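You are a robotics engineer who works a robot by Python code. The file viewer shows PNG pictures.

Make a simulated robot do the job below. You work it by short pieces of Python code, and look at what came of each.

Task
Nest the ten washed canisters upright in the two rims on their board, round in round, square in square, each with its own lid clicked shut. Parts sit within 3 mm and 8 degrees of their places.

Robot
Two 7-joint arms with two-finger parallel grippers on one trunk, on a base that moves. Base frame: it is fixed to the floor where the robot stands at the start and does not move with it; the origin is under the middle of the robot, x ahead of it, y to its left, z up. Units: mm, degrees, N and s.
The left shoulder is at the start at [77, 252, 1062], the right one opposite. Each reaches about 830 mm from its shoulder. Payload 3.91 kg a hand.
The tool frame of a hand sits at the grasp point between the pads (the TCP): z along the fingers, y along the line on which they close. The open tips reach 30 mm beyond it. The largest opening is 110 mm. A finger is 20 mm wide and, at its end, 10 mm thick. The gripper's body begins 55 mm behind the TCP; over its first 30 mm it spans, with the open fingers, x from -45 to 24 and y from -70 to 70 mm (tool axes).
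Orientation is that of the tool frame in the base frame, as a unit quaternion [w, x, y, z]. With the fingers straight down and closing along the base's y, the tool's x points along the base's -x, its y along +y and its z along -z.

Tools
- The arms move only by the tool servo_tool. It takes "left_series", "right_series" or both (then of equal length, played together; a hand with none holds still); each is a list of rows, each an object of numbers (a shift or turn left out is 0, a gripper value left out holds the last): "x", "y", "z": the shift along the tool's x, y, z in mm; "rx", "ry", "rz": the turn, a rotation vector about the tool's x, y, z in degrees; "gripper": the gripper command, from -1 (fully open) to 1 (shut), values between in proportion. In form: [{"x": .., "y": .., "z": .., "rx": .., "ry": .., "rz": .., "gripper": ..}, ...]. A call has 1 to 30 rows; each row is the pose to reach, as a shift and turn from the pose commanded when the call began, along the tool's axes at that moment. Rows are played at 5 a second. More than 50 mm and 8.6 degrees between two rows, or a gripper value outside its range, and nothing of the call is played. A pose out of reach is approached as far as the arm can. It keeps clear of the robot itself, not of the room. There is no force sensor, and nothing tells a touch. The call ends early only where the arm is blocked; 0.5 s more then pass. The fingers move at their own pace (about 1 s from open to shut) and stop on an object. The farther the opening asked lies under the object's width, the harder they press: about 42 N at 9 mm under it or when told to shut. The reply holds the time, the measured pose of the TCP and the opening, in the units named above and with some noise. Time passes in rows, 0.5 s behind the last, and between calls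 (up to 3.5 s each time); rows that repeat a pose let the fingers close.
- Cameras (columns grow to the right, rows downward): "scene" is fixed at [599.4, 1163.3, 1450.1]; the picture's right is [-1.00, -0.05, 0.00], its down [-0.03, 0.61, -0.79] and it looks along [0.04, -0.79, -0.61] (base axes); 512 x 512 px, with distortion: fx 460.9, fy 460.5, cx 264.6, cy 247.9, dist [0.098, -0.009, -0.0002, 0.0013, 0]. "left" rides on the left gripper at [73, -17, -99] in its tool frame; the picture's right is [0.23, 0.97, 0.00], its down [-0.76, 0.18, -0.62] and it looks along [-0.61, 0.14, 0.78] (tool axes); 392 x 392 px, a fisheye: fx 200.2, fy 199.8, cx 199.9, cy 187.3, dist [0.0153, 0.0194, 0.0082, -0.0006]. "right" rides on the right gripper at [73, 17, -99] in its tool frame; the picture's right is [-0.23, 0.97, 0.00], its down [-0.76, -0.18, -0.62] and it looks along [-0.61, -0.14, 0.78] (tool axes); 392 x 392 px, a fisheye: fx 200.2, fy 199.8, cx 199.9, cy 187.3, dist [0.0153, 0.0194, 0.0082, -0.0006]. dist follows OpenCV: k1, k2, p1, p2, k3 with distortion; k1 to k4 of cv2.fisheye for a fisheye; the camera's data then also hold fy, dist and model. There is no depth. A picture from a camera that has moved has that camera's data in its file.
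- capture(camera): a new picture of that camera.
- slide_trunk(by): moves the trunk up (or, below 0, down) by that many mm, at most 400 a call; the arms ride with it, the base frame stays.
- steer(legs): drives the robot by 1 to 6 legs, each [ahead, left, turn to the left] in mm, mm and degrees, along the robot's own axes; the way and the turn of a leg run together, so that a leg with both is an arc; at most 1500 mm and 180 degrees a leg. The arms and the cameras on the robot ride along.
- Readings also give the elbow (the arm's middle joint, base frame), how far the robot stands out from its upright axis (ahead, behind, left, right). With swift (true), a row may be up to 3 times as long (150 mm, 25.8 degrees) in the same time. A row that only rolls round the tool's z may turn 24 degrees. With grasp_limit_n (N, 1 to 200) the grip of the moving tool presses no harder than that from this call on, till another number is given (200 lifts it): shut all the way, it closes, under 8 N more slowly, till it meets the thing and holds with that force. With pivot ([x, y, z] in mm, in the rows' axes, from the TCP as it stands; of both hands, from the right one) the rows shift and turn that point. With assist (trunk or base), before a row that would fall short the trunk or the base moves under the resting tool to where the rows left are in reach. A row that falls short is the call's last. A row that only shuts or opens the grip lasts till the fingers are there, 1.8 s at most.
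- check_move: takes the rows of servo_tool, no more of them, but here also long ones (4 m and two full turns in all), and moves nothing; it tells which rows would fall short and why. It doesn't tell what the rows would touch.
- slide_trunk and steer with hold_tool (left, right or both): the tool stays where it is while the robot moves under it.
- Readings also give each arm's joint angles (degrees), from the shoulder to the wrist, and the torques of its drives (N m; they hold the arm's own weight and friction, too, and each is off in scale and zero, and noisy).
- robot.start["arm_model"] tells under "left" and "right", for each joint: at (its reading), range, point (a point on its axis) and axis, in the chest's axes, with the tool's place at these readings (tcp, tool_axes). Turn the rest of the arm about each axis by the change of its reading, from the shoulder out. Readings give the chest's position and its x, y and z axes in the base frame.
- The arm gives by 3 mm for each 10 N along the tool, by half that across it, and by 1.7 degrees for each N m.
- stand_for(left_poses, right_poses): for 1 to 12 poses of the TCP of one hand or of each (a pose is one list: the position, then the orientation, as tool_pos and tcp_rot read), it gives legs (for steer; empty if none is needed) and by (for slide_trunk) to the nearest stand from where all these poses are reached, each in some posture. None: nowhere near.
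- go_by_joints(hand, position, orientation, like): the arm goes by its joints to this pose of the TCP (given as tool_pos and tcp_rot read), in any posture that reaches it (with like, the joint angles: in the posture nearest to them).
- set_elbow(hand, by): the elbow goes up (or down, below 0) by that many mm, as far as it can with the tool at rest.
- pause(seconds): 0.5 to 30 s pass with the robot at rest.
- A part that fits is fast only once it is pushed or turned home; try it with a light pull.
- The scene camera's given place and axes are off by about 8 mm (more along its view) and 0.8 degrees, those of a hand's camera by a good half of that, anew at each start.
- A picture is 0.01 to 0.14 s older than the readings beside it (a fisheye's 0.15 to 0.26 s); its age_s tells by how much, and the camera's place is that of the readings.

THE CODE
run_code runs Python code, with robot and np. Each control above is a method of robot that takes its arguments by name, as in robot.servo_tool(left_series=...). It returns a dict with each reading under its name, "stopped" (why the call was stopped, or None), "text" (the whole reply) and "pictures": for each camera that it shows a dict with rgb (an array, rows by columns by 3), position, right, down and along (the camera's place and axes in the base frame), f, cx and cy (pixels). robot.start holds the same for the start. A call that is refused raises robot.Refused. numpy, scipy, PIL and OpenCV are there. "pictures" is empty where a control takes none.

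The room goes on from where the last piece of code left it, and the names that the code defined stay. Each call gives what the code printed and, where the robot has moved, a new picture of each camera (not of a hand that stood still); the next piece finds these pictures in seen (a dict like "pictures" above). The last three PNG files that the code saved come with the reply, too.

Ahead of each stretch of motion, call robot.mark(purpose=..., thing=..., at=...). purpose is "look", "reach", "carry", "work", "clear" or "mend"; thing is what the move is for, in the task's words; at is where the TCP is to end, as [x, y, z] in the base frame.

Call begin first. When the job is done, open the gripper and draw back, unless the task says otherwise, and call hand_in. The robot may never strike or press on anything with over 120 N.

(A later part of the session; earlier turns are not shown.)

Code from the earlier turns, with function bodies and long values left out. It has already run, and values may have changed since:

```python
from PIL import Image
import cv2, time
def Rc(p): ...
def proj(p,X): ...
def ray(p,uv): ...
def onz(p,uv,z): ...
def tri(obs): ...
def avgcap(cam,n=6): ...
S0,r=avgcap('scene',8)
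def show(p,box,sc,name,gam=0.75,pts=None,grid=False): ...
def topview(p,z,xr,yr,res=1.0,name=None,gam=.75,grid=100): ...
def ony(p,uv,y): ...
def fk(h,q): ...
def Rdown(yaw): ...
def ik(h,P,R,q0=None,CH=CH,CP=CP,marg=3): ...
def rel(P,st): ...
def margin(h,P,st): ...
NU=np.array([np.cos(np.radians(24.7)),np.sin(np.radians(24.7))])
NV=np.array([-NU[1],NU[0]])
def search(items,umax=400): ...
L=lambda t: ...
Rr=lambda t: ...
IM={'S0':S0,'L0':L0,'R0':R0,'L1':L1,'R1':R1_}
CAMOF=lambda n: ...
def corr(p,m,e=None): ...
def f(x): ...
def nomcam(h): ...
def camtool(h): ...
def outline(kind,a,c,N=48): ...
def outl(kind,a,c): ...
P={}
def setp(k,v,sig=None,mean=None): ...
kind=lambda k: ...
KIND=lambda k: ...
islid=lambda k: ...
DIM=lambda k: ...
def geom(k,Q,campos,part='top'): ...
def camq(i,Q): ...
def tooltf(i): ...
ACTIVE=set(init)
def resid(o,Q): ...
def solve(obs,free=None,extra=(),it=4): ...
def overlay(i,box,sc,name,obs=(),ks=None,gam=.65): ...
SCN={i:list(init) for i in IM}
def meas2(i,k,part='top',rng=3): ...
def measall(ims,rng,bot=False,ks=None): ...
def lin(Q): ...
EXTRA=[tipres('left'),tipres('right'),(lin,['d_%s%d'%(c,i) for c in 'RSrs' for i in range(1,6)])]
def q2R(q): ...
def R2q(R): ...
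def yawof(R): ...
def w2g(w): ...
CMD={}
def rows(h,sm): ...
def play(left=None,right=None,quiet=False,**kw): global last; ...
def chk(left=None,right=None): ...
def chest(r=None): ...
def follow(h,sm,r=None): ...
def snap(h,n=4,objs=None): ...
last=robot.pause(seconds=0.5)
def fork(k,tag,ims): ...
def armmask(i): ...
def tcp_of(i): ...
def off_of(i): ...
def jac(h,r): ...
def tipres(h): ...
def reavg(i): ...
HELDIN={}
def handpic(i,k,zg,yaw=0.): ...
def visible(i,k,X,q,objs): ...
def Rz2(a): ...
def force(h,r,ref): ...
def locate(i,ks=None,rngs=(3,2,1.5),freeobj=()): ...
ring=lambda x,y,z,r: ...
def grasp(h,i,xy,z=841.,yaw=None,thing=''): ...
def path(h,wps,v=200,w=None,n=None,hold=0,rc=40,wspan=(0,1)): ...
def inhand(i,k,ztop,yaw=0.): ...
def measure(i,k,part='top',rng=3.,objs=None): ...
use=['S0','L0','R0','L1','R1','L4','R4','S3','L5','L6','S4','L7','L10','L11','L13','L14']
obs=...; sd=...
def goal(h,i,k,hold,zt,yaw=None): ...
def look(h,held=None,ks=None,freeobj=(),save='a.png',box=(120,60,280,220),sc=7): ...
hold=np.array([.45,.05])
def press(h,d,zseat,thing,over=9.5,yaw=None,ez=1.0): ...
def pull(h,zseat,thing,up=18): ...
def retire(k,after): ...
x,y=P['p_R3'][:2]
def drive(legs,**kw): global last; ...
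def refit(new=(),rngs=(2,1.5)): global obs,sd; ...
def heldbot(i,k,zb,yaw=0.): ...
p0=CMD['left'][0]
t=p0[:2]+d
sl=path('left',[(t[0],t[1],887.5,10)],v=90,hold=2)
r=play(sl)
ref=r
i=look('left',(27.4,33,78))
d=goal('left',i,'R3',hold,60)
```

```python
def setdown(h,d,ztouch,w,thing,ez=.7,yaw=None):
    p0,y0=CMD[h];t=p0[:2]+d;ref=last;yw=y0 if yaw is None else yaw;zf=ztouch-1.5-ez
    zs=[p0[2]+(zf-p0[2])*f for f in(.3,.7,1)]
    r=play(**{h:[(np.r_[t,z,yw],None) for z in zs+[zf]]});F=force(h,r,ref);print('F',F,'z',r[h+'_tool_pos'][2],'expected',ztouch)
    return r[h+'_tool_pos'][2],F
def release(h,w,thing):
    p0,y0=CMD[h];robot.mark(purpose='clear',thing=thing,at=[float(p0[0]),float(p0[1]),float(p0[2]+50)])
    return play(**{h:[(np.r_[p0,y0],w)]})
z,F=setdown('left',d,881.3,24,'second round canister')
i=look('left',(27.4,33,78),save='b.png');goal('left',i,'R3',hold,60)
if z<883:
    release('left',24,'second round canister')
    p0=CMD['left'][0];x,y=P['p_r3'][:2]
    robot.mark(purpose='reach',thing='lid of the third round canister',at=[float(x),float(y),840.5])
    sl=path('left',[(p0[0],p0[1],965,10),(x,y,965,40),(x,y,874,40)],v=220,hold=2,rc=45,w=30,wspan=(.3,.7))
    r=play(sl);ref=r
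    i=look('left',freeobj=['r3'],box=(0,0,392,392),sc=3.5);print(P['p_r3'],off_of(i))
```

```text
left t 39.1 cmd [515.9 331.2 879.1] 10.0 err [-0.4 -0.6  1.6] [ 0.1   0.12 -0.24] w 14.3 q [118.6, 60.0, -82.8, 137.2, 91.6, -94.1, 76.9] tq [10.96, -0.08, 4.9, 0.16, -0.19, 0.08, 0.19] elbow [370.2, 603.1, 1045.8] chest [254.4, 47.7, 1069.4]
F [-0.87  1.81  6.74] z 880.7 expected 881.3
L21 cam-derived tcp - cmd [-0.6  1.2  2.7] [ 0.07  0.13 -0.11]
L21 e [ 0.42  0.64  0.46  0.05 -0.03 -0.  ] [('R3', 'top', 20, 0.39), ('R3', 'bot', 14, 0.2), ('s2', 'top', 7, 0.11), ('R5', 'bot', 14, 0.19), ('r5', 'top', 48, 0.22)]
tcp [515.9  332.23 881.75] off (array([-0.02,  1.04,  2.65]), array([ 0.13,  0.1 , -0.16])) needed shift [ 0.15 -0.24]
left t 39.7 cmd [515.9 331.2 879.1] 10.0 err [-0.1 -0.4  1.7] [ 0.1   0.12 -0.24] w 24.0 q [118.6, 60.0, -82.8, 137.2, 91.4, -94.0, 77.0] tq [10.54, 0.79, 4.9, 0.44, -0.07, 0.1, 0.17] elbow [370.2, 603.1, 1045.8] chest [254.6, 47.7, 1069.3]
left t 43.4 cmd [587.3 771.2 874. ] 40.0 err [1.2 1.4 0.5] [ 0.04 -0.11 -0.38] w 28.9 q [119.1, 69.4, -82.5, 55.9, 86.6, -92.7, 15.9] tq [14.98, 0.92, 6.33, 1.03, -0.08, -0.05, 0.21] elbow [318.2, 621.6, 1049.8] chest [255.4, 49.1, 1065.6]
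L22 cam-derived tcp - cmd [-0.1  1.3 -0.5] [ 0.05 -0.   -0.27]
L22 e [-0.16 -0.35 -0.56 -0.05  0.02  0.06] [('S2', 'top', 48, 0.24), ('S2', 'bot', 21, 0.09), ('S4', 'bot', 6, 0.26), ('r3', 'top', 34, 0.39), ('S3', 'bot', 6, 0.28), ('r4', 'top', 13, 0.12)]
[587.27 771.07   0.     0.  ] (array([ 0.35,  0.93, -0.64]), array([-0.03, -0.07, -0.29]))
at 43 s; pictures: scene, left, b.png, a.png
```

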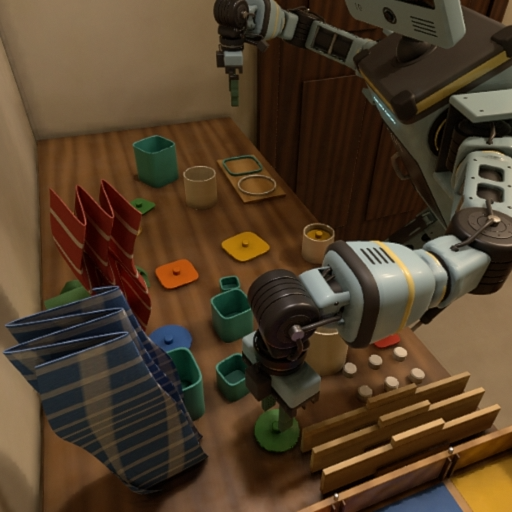

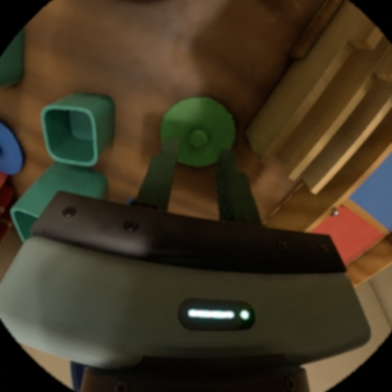

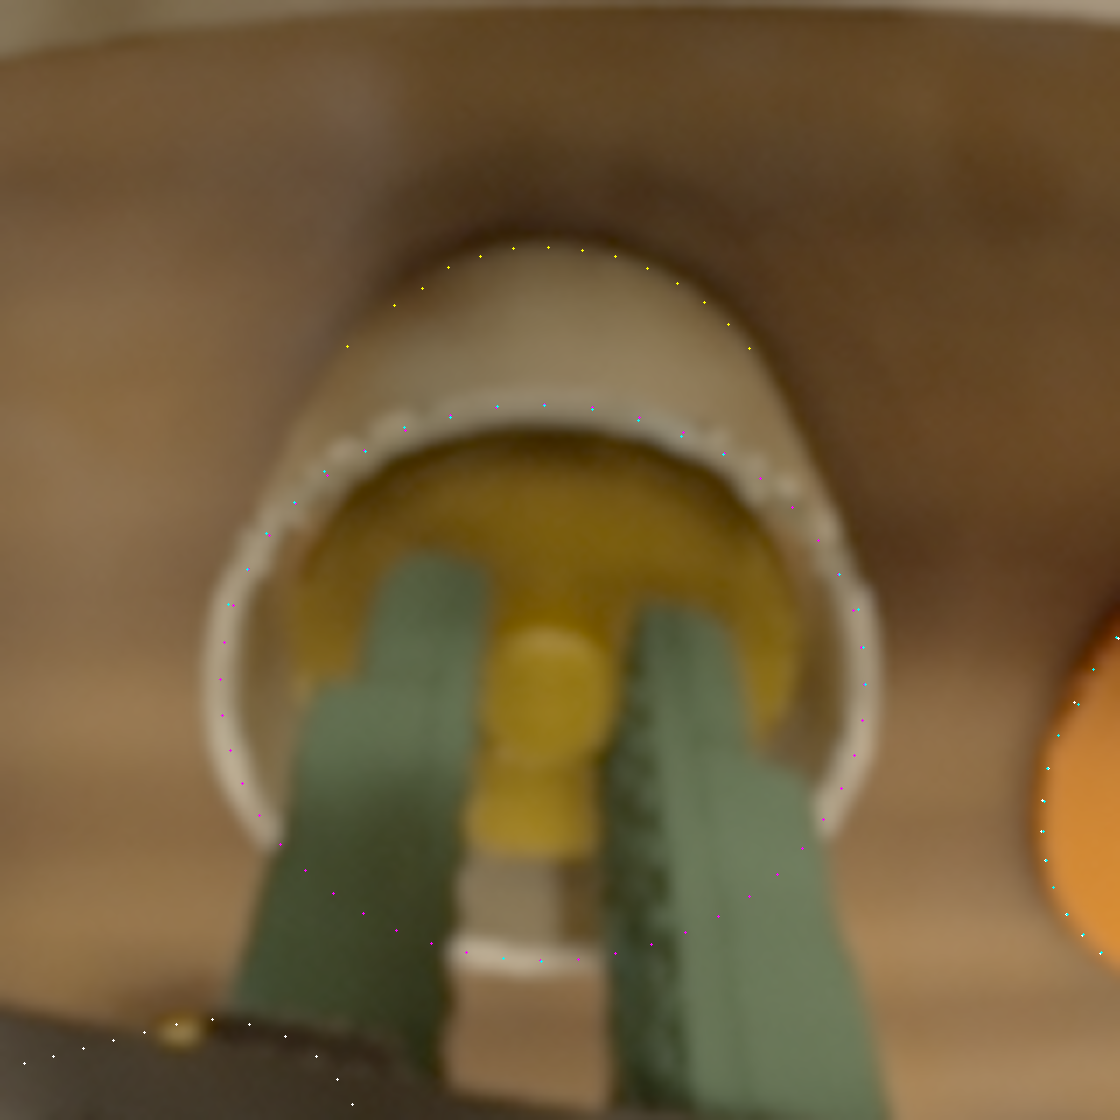

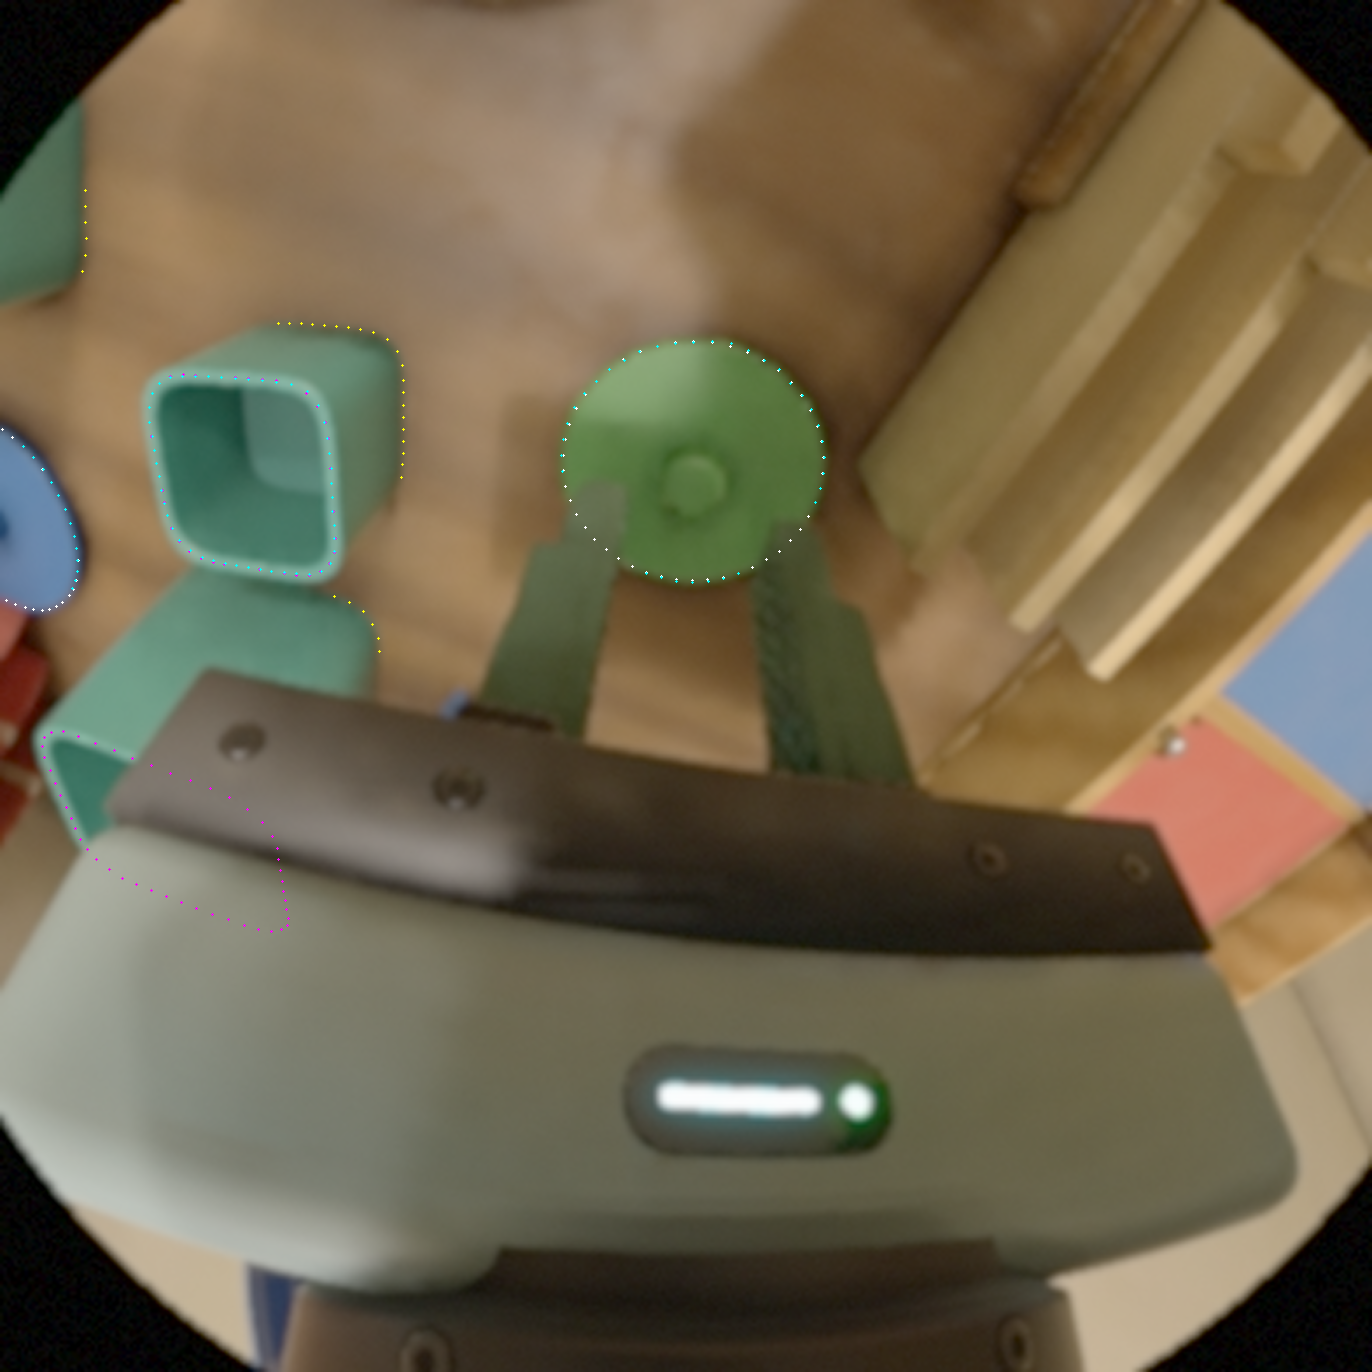

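```python
def pick(h,i,k,thing,yaw=None,z=840.8,lyaw=0.):
    r=grasp(h,i,P['p_'+k][:2],z,yaw,thing)
    ig=snap(h);reavg(ig);HELDIN[ig]=(P['d_'+k][0]*(1.25 if kind(k)=='s' else 1),33,41);retire(k,[ig])
    locate(ig);zt=tcp_of(ig)[1][2]-P['g'][1];print('lid top below TCP',zt)
    hold,img=inhand(ig,k,zt,lyaw);Image.fromarray(img).save('b.png');return hold,zt,12<r[h+'_width']<17
hold,zt,ok=pick('left',i,'r3','lid of the third round canister')
if ok:
    p0=CMD['left'][0];t=P['p_R3'][:2]-Rz2(10)@hold[:2]-[0,.8]
    zs=P['g'][0]+63+2.5+zt
    robot.mark(purpose='carry',thing='lid of the third round canister',at=[float(t[0]),float(t[1]),float(zs)])
    sl=path('left',[(p0[0],p0[1],968,40),(t[0],t[1],968,10),(t[0],t[1],zs+11,10)],v=220,hold=2,rc=45)
    r=play(sl);ref=r
    i=look('left',(33.5,33,41));d=goal('left',i,'R3',hold,38)
```

```text
left t 44.8 cmd [586.9 770.1 841.4] 40.0 err [ 1.3  1.  -0.4] [ 0.    0.   -0.38] w 14.3 q [114.8, 69.5, -82.4, 56.4, 87.6, -88.7, 16.4] tq [14.49, 1.89, 6.1, 0.69, -0.13, -0.04, 0.2] elbow [317.8, 626.1, 1036.6] chest [255.4, 49.1, 1065.6]
F [ 1.19 -0.81  0.41]
L23 cam-derived tcp - cmd [-0.2 -0.1 -0.7] [ 0.07  0.11 -0.34]
lid top below TCP 34.40330773203618
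in hand L23 [0.25 0.12 0.  ] [0.19 0.14 0.01] size [33.9 12. ] 28 0.4
left t 48.5 cmd [516.2 331.3 910.2] 10.0 err [-0.8 -0.6 -0.5] [-0.26  0.32 -0.02] w 14.3 q [122.3, 59.8, -80.5, 136.7, 97.1, -96.3, 77.3] tq [12.18, -0.41, 6.33, -0.14, -0.1, -0.03, 0.21] elbow [372.5, 602.5, 1063.0] chest [256.3, 48.3, 1069.6]
L24 cam-derived tcp - cmd [-0.   0.5 -1.2] [-0.18  0.19  0.16]
L24 e [-0.32  1.19  0.97  0.02 -0.08 -0.02] [('rimR', 'top', 6, 0.1), ('R3', 'bot', 14, 0.22), ('s2', 'top', 26, 0.17), ('R5', 'top', 7, 0.07), ('R5', 'bot', 15, 0.27), ('r5', 'top', 48, 0.27)]
tcp [515.4  332.6  910.38] off (array([-0.75,  1.31,  0.14]), array([-0.14,  0.27,  0.1 ])) needed shift [ 0.93 -0.41]
at 49 s; pictures: scene, left, b.png, a.png
```

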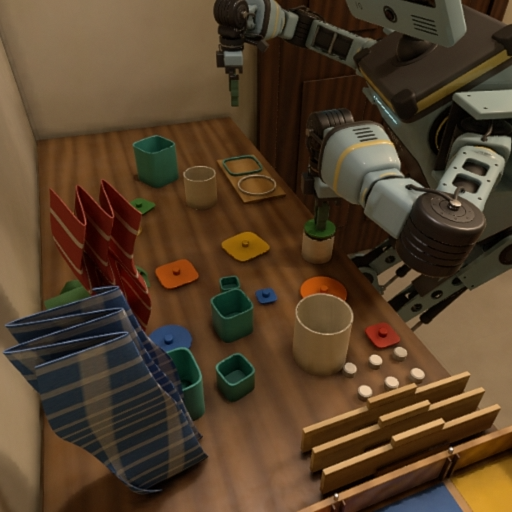

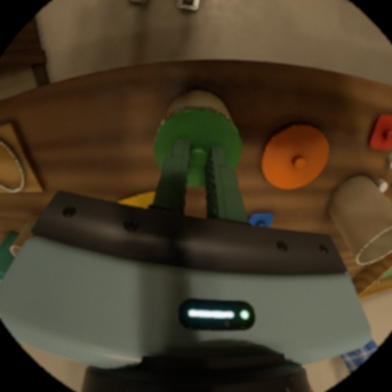

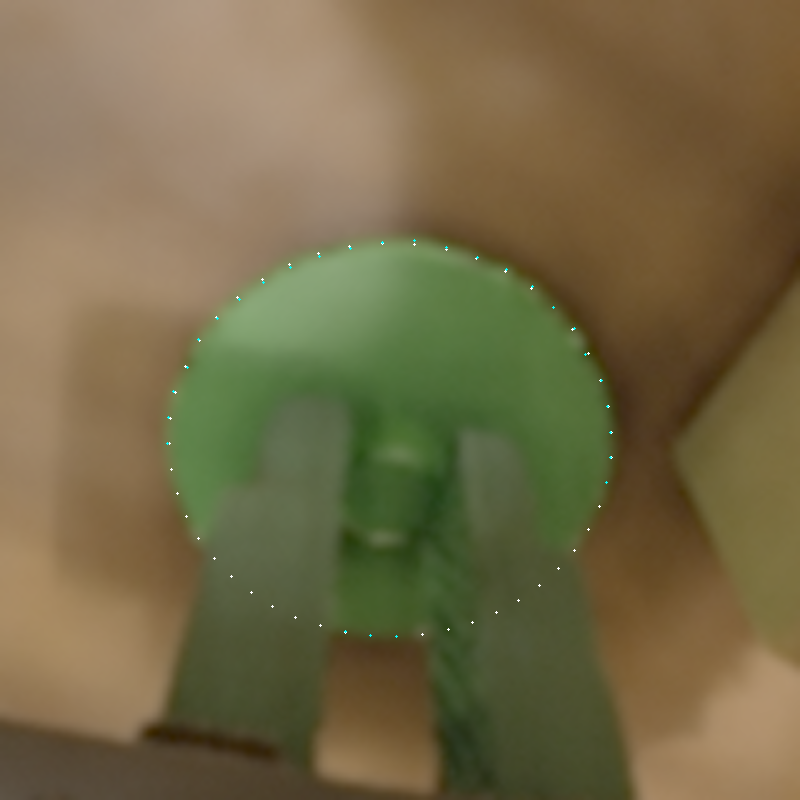

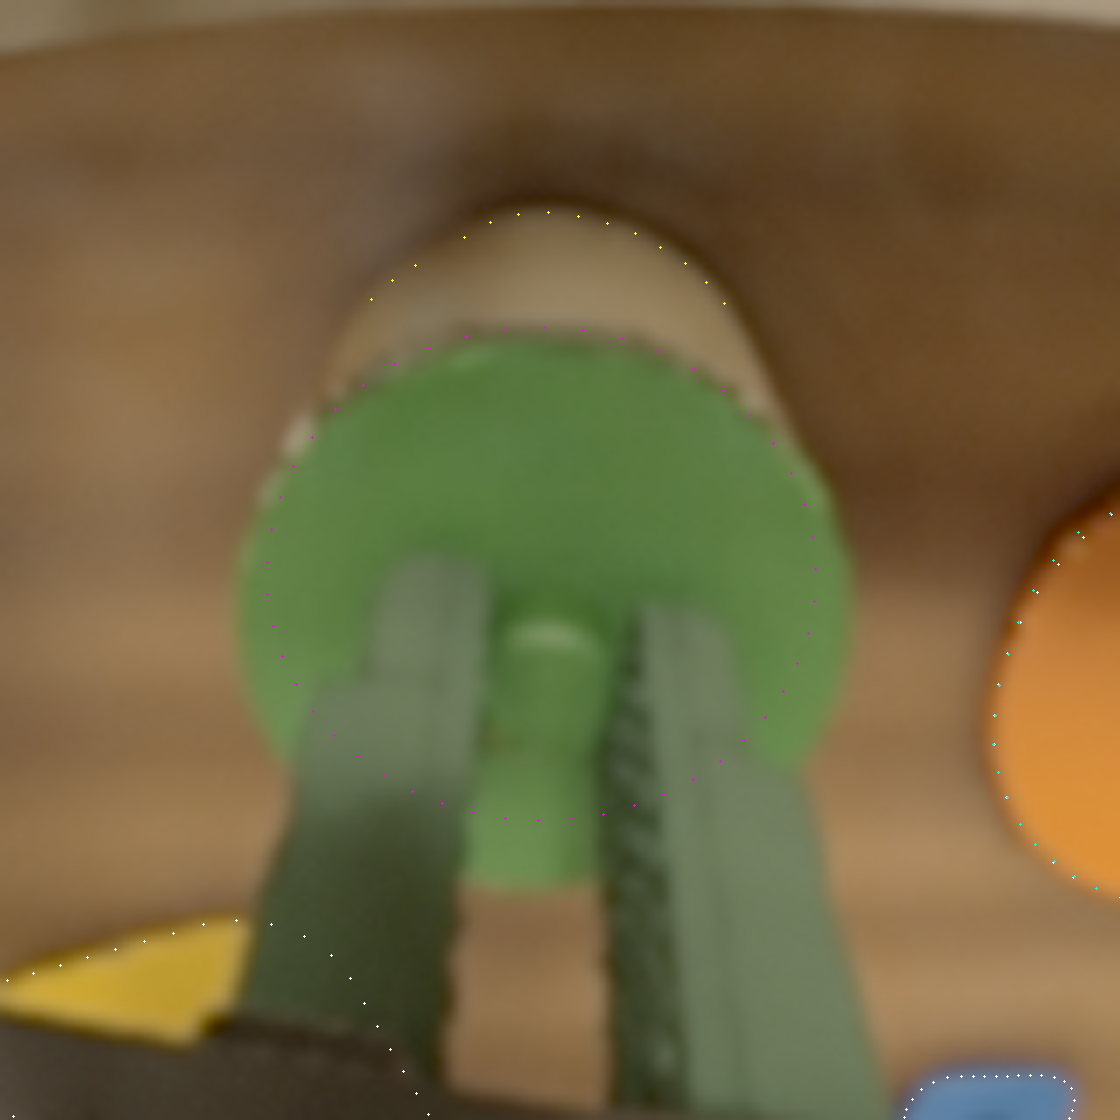

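```python
def close_lid(h,d,zs,lid,can,k,over=9.5,yaw=None,box=(120,60,280,220),sbox=None):
    z,F=press(h,d,zs,lid,over,yaw)
    ip=snap(h);reavg(ip);after=[ip]
    if z<zs+2:
        r=pull(h,zs,can);print('F',force(h,r,ref))
        i=snap(h);reavg(i);after.append(i);ks=snap('scene');after.append(ks)
        a=np.hstack([show(IM[ip],box,4.5,None,.5),show(IM[i],box,4.5,None,.5)]);Image.fromarray(a).save('a.png')
        u,v=proj(camq(ks,P),[[*P['p_'+k][:2],850]])[0].astype(int)
        overlay(ks,(max(u-45,0),v-55,u+45,v+45),9,'b.png',ks=[k])
    else: show(IM[ip],box,7,'a.png',.5)
    return after
after=close_lid('left',d,zs,'lid of the third round canister','third round canister','R3')
```

```text
left t 50.0 cmd [517.1 330.9 889.7] 10.0 err [-0.6  0.3  8.7] [0.  0.  0.1] w 14.3 q [120.6, 59.7, -81.2, 136.7, 94.7, -95.6, 77.2] tq [5.57, -0.78, 0.12, -0.14, -0.78, 0.6, 0.21] elbow [373.5, 598.5, 1055.1] chest [254.3, 47.6, 1069.4]
F [-3.34  1.18 25.16] z 898.4 expected 899.2397186082408
L25 cam-derived tcp - cmd [-1.8  0.5  9.6] [ 0.13 -0.08  0.01]
left t 51.4 cmd [517.1 330.9 917.2] 10.0 err [-0.8  0.5 -1.1] [-0.01  0.11  0.1 ] w 14.3 q [124.3, 59.5, -81.2, 136.3, 98.1, -96.4, 77.3] tq [13.24, -0.83, 6.86, -0.73, -0.02, -0.09, 0.14] elbow [370.8, 599.4, 1068.2] chest [256.0, 47.7, 1068.4]
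F [-1.22  0.49 -2.37]
L26 cam-derived tcp - cmd [-0.3  0.6 -0.9] [0.09 0.06 0.06]
at 51 s; pictures: scene, left, a.png, b.png
```

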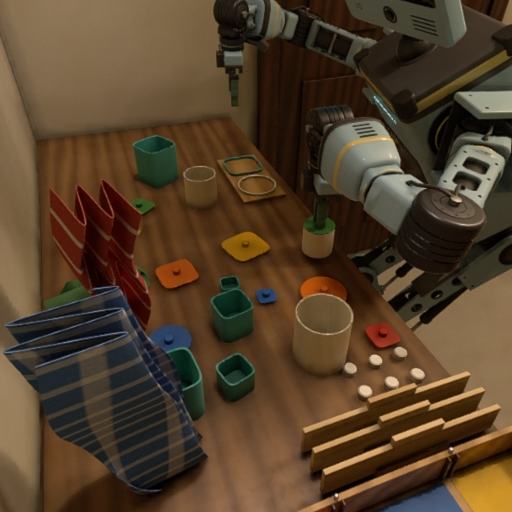

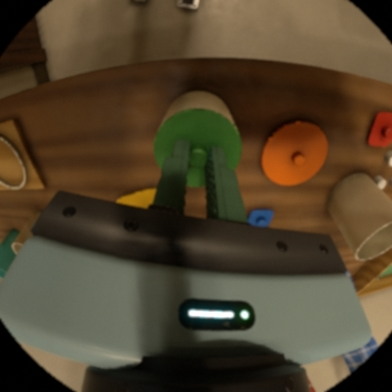

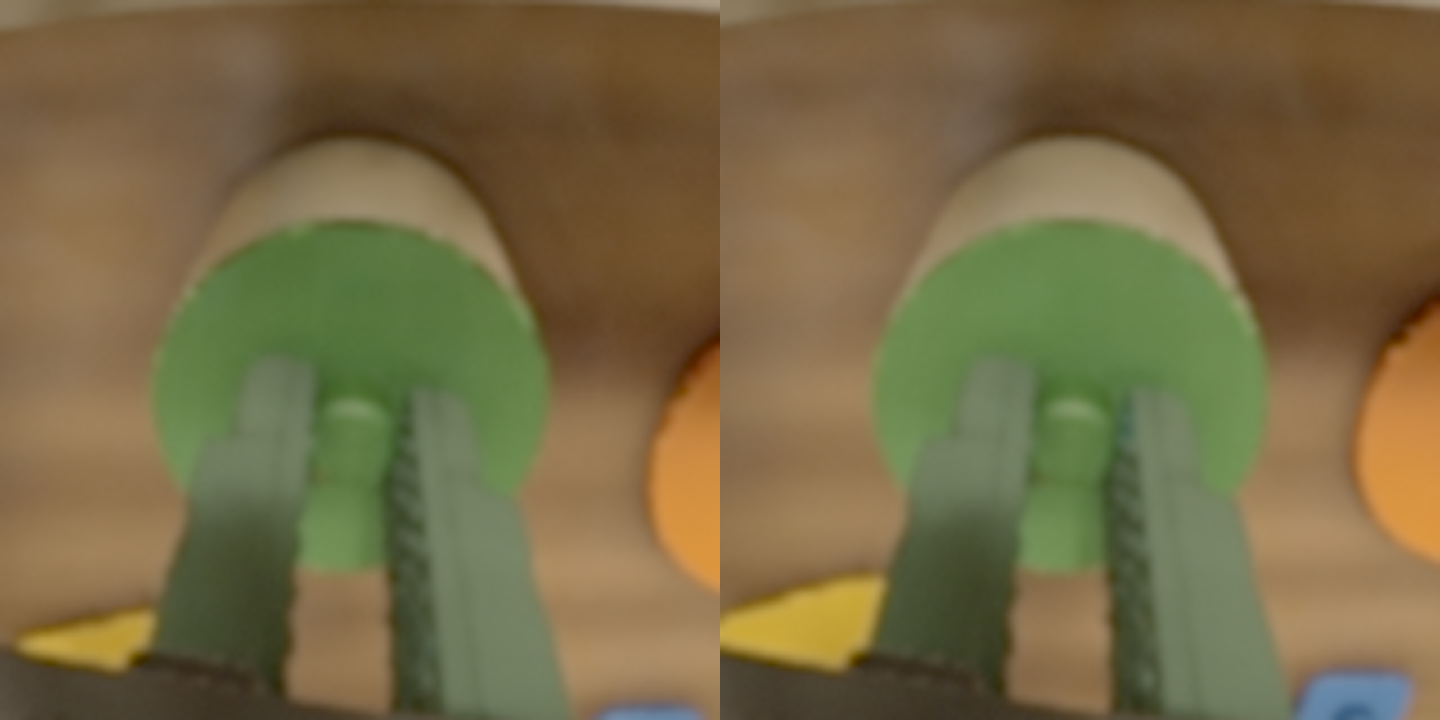

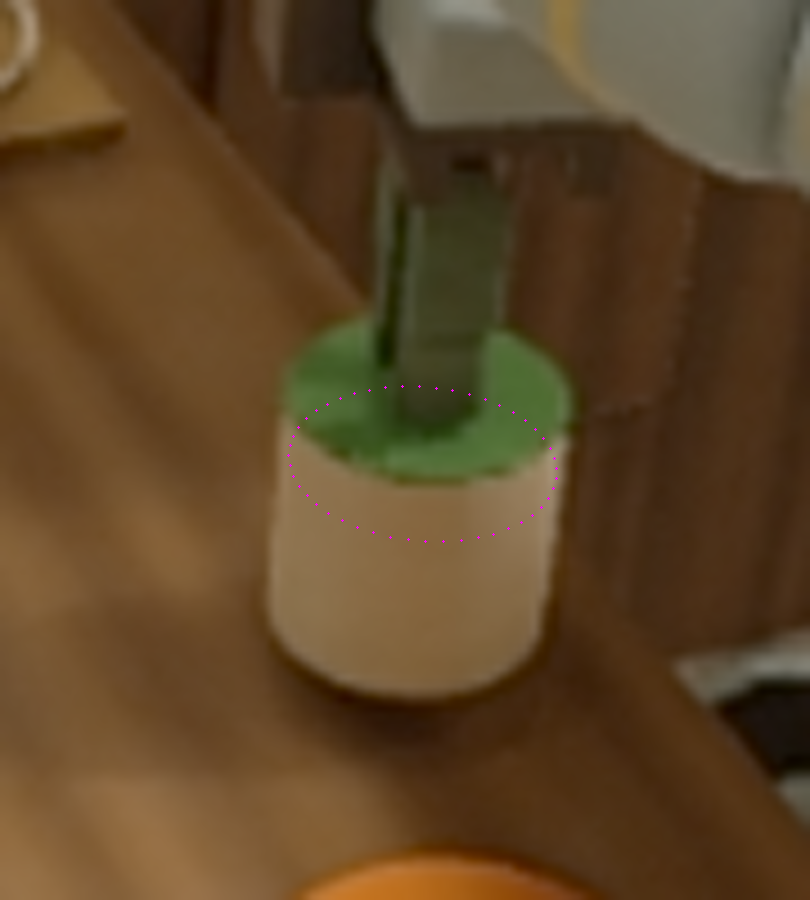

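```python
retire('R3',after);zb=zs-P['g'][0]-.4
hb=heldbot(after[1],'R3',zb)
x,y=P['p_R4'][:2];t=P['p_R4'][:2]-Rz2(10)@hold[:2]
robot.mark(purpose='carry',thing='third round canister',at=[float(t[0]),float(t[1]),902])
r=drive([[44,6,0]])
p0=CMD['left'][0]
sl=path('left',[(p0[0]+30,p0[1]-15,975,10),(t[0],t[1],1012,10),(t[0],t[1],998,10)],v=170,rc=50,hold=2)
chk(sl)
r=play(sl);ref=r
i=look('left',(34,33,zb),box=(0,0,392,260),sc=4);d=goal('left',i,'R4',hold,70)
```

```text
held bottom [-0.44 -0.04  0.  ] [0.39 0.65 0.01] 14
drive t 52.9 [238.3, 50.1, 10.3] [297.4, 61.6, 1067.4] None {'left': (array([559.49, 344.79, 917.74]), np.float64(10.114160554448647)), 'right': (array([ 802.2, -152.9, 1000.4]), np.float64(10.114047872801784))} [571.0, 313.0, 590.0, 570.0]
16 every row is in reach
left t 56.4 cmd [814.6 129.5 998. ] 10.0 err [-1.5  0.2 -0.1] [-0.01  0.11  0.21] w 14.3 q [133.5, -0.5, -82.9, 57.9, 95.7, -101.7, 59.7] tq [21.87, 0.71, 6.45, -0.4, -0.05, 0.0, 0.14] elbow [596.4, 340.4, 1123.5] chest [297.9, 62.1, 1068.0]
L27 cam-derived tcp - cmd [-0.9  0.1 -0.5] [0.1  0.04 0.27]
L27 e [ 0.62  0.04  0.87 -0.04  0.03 -0.03] [('rimR', 'top', 19, 0.16), ('R4', 'top', 13, 0.47), ('R4', 'bot', 13, 0.09), ('S1', 'top', 32, 0.23), ('S1', 'bot', 23, 0.23), ('S5', 'top', 17, 0.35), ('S5', 'bot', 15, 0.21), ('s5', 'top', 48, 0.22), ('r4', 'top', 35, 0.14), ('rimS', 'top', 22, 0.4), ('s4', 'top', 48, 0.18)]
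tcp [814.   129.61 998.52] off (array([-0.63,  0.1 ,  0.52]), array([0.02, 0.11, 0.2 ])) needed shift [ 0.77 -0.13]
at 56 s; pictures: scene, right, left, a.png
```

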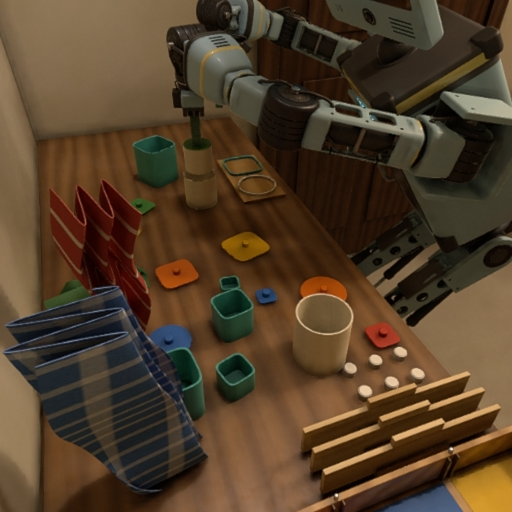

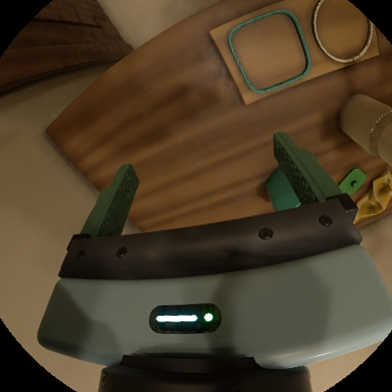

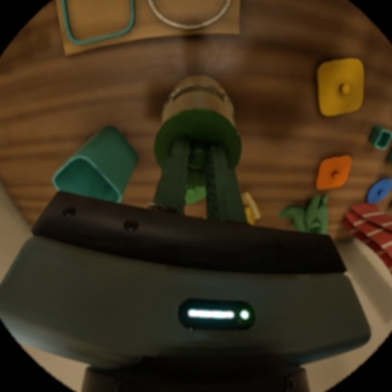

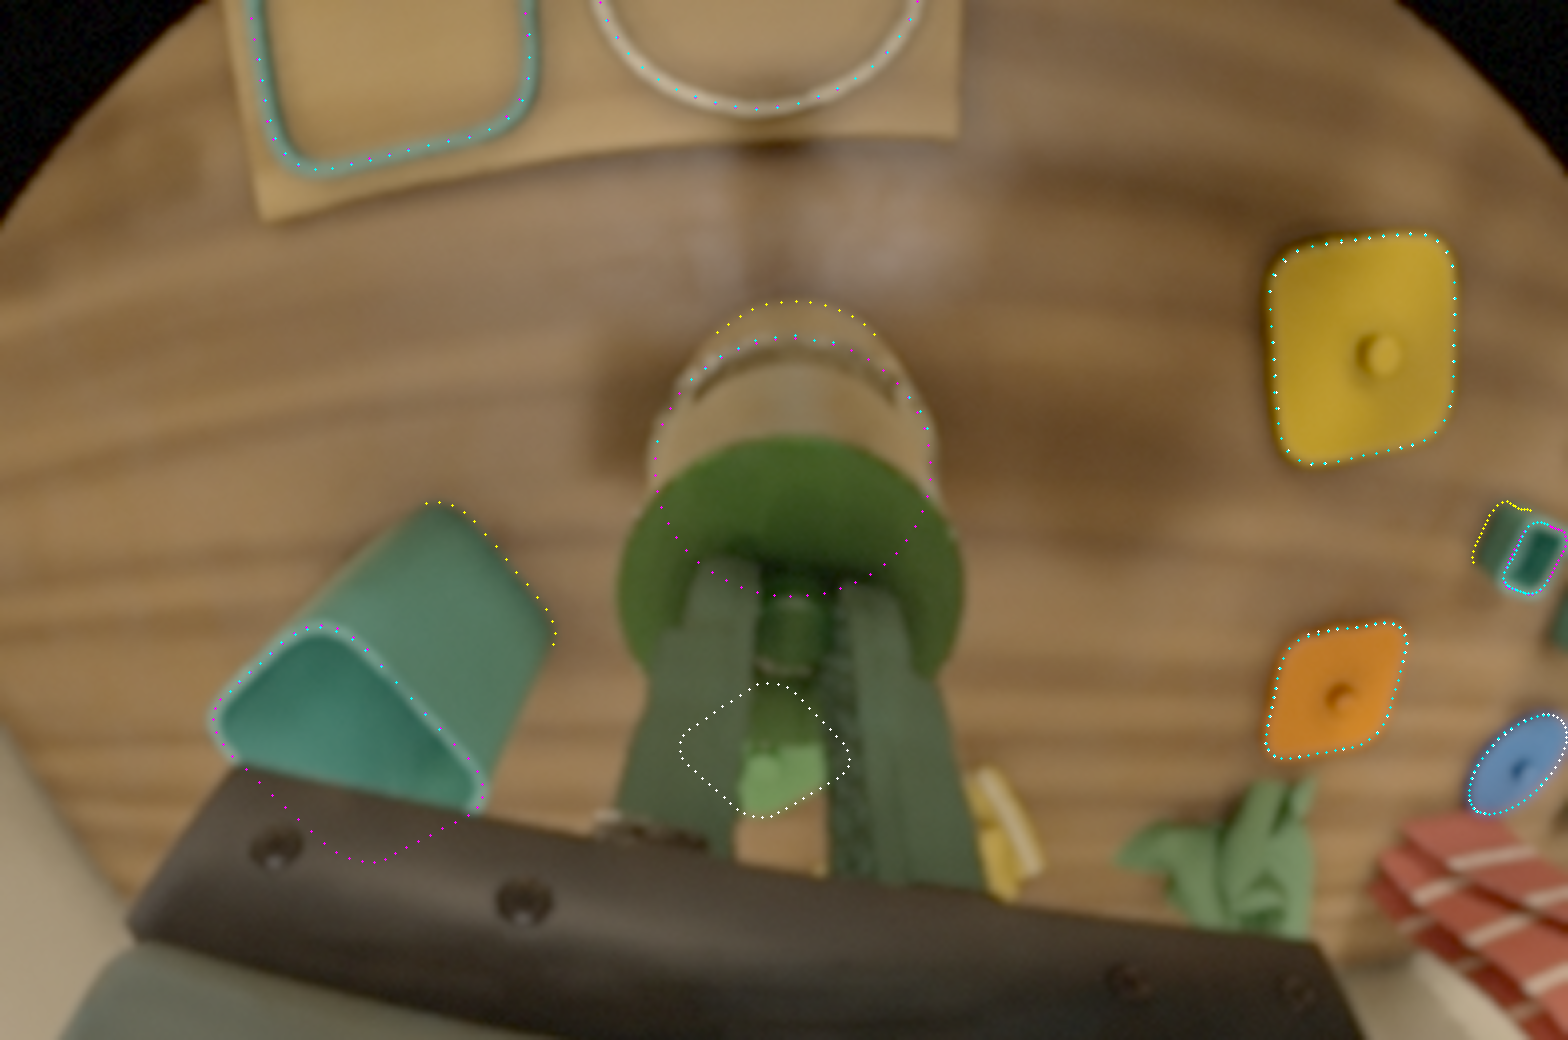

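```python
p0=CMD['left'][0];t=p0[:2]+d
sl=path('left',[(t[0],t[1],908,10)],v=100,hold=2)
r=play(sl);print('F',force('left',r,ref));ref=r
i=look('left',(34,33,zb));d=goal('left',i,'R4',hold,70)
def epi(src,uvs,dst,box,sc,zr=(800,1150),gam=.55):
    q=camq(src,P);q2=camq(dst,P);a=show(IM[dst],box,sc,None,gam,grid=20)
    cols=[(255,255,0),(0,255,255),(255,0,255),(0,255,0),(255,255,255),(255,128,0)]
    for uv,c in zip(uvs,cols):
        for z in range(zr[0],zr[1],10):
            u,v=proj(q2,onz(q,[uv],z))[0];X=(int((u-box[0]+.5)*sc),int((v-box[1]+.5)*sc));cv2.circle(a,X,2 if z%50==0 else 1,c,-1)
            if z%50==0:cv2.putText(a,str(z),(X[0]+3,X[1]),0,.35,c,1)
    return a
show(S0,(0,160,220,500),4,'b.png',grid=20)
uvs=[(140.5,213.5),(102,180),(132,258),(146.5,327)]
Image.fromarray(np.hstack([epi('S0',uvs,a,(292,180,392,360),5) for a in('L1','L16','L27')])).save('c.png')
```

```text
left t 58.5 cmd [815.4 129.4 908. ] 10.0 err [-0.4  0.1 -1.9] [-0.01  0.11  0.21] w 14.3 q [124.8, 1.5, -86.7, 63.1, 90.7, -94.1, 61.7] tq [21.96, -0.17, 7.12, 0.1, -0.01, -0.01, 0.14] elbow [600.8, 354.2, 1073.9] chest [297.9, 62.6, 1069.3]
F [ 0.81  1.39 -0.76]
L28 cam-derived tcp - cmd [-1.2  0.9 -1.6] [0.05 0.09 0.2 ]
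L28 e [ 0.32  0.28  0.83 -0.07  0.03 -0.04] [('rimR', 'top', 9, 0.24), ('R4', 'top', 20, 0.55), ('R4', 'bot', 13, 0.35), ('S5', 'bot', 12, 0.17), ('s5', 'top', 28, 0.21), ('rimS', 'top', 12, 0.72), ('s4', 'top', 48, 0.16)]
tcp [814.82 130.04 907.  ] off (array([-0.58,  0.66, -1.  ]), array([-0.01,  0.17,  0.16])) needed shift [ 0.02 -0.52]
at 58 s; pictures: scene, left, a.png, b.png, c.png
```

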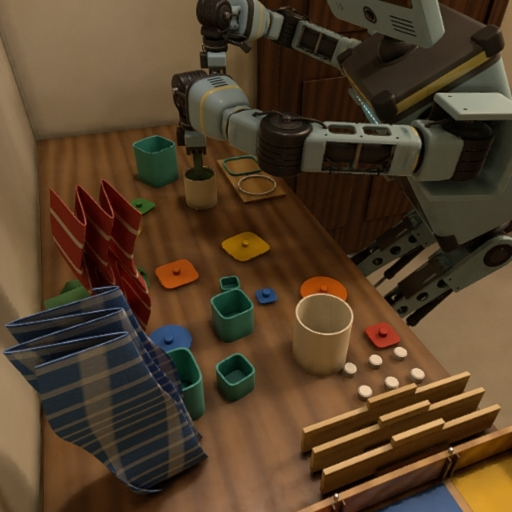

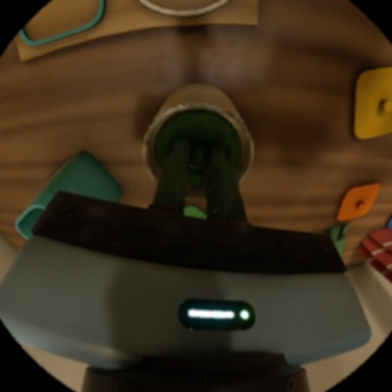

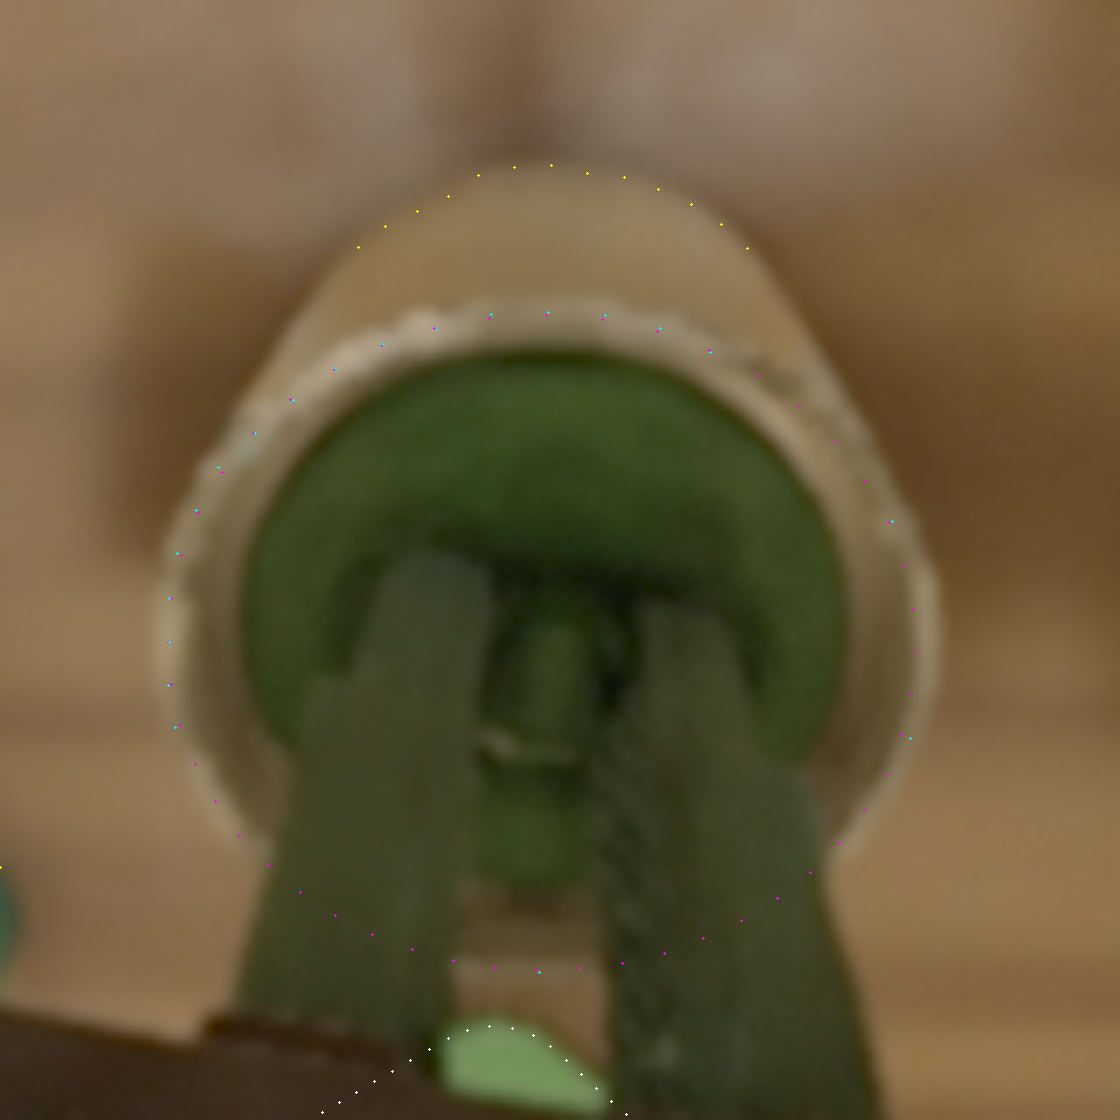

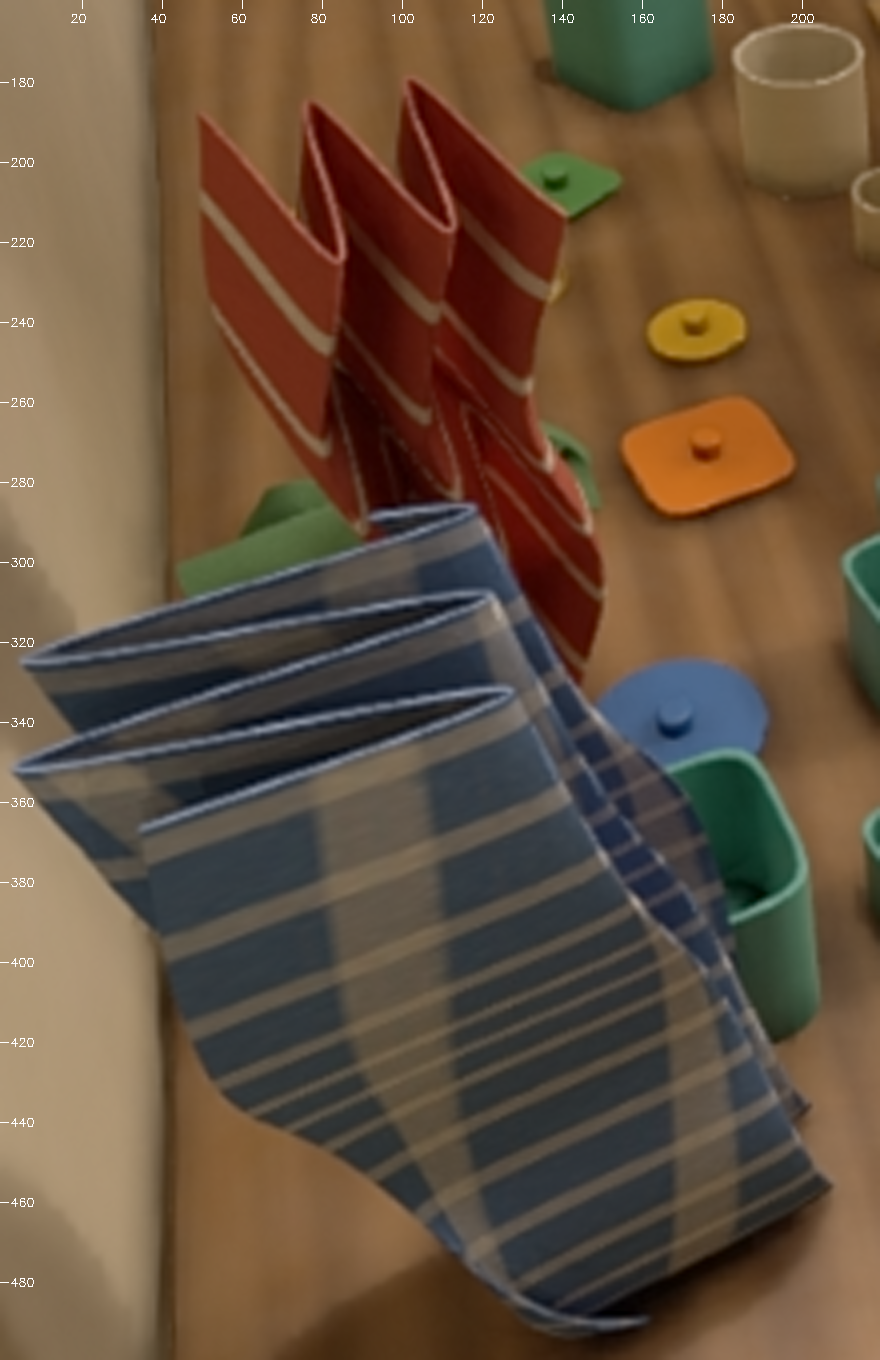

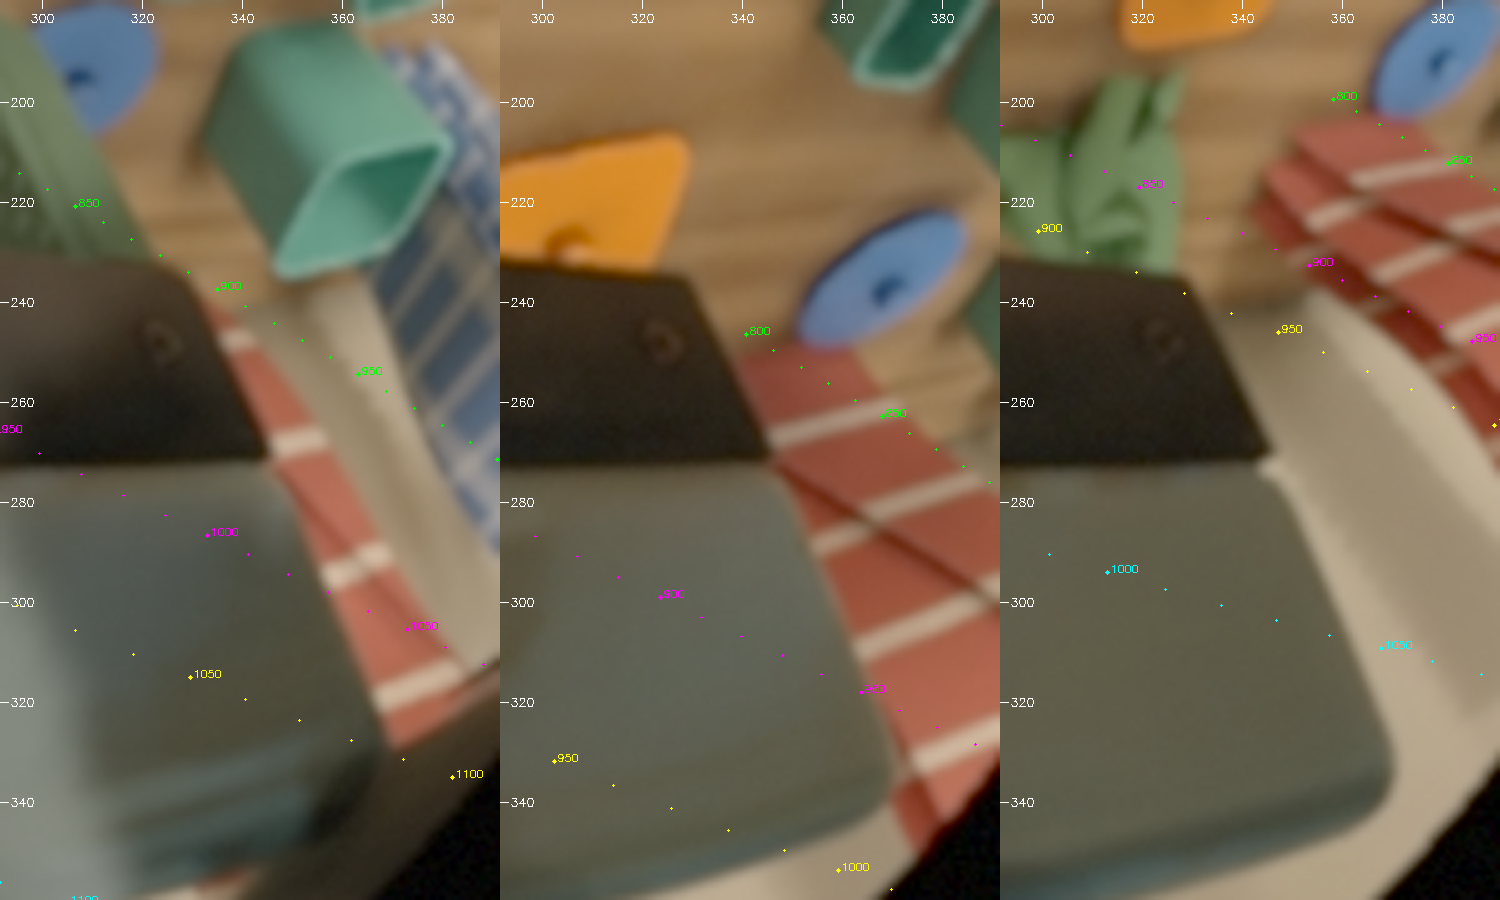

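```python
q=camq('S0',P)
uvf=lambda X:np.r_[X[:2]@NU,X[:2]@NV,X[2]]
for uv,z in(((146.5,327),855),((150,309),908),((147,292),961),((137,276),1014),((131.5,256),1067),((137,233),1120),((140.5,213.5),1160),((102,180),1160),((112,218),1160),((77,186),1160)):
    X=onz(q,[uv],z)[0];print(uv,X.round(),uvf(X).round())
for a,b,c in(((131.5,256),'L1',(385,312)),((137,276),'L1',(369,290)),((147,292),'L1',(356,267)),((150,309),'L1',(342,246)),((146.5,327),'L16',(372,262)),((150,309),'L16',(388,277))):
    X,e=tri([(q,a),(camq(b,P),c)]);print(a,b,X.round(),uvf(X).round(),np.round(e,1))
print('blue')
for uv in((118,286),(122,309),(127,332),(93,289),(6,325)):
    print(uv,[uvf(onz(q,[uv],z)[0]).round() for z in(1050,1100,1150,1200)])
for uv in((207,456),(202,436),(140,492)):print(uv,onz(q,[uv],799)[0].round(),uvf(onz(q,[uv],799)[0]).round())
uvs=[(118,286),(135,315),(150,338),(168,357),(178,375),(181,395)]
Image.fromarray(np.hstack([epi('S0',uvs,a,(312,160,392,330),6,zr=(800,1200)) for a in('L0','L1','L19')])).save('c.png')
Image.fromarray(np.hstack([epi('S0',uvs,a,(0,292,200,392),4,zr=(800,1200)) for a in('L6','L22')])).save('b.png')
for k_ in('r4','S4','s4','S3','S2'):print(k_,uvf(np.r_[P['p_'+k_][:2],0]).round())
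```

```text
(146.5, 327) [818. 629. 855.] [1006.  229.  855.]
(150, 309) [803. 637. 908.] [995. 244. 908.]
(147, 292) [796. 653. 961.] [996. 261. 961.]
(137, 276) [ 796.  676. 1014.] [1006.  282. 1014.]
(131.5, 256) [ 789.  697. 1067.] [1008.  303. 1067.]
(137, 233) [ 768.  716. 1120.] [ 997.  330. 1120.]
(140.5, 213.5) [ 753.  733. 1160.] [ 990.  351. 1160.]
(102, 180) [ 820.  663. 1160.] [1022.  260. 1160.]
(112, 218) [ 781.  745. 1160.] [1021.  350. 1160.]
(77, 186) [ 845.  681. 1160.] [1052.  266. 1160.]
(131.5, 256) L1 [ 789.  698. 1068.] [1008.  304. 1068.] [0.3 0.3]
(137, 276) L1 [ 793.  685. 1022.] [1006.  291. 1022.] [0.4 0.4]
(147, 292) L1 [790. 669. 977.] [997. 278. 977.] [0.6 0.6]
(150, 309) L1 [793. 659. 930.] [996. 268. 930.] [0.9 0.9]
(146.5, 327) L16 [816. 629. 853.] [1004.  230.  853.] [2.8 2.8]
(150, 309) L16 [803. 630. 898.] [992. 237. 898.] [3.6 3.6]
blue
(118, 286) [array([1032.,  337., 1050.]), array([1031.,  395., 1100.]), array([1029.,  454., 1150.]), array([1028.,  513., 1200.])]
(122, 309) [array([1033.,  380., 1050.]), array([1031.,  433., 1100.]), array([1029.,  487., 1150.]), array([1028.,  540., 1200.])]
(127, 332) [array([1032.,  419., 1050.]), array([1031.,  468., 1100.]), array([1029.,  516., 1150.]), array([1027.,  565., 1200.])]
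(93, 289) [array([1062.,  331., 1050.]), array([1056.,  391., 1100.]), array([1051.,  450., 1150.]), array([1046.,  510., 1200.])]
(6, 325) [array([1156.,  360., 1050.]), array([1139.,  416., 1100.]), array([1122.,  472., 1150.]), array([1105.,  528., 1200.])]
(207, 456) [685. 815. 799.] [963. 454. 799.]
(202, 436) [698. 786. 799.] [962. 422. 799.]
(140, 492) [767. 868. 799.] [1059.  468.  799.]
r4 [974. 231.   0.]
S4 [987. 357.   0.]
s4 [920.  51.   0.]
S3 [854. 231.   0.]
S2 [888. 355.   0.]
at 58 s; pictures: c.png, b.png
```

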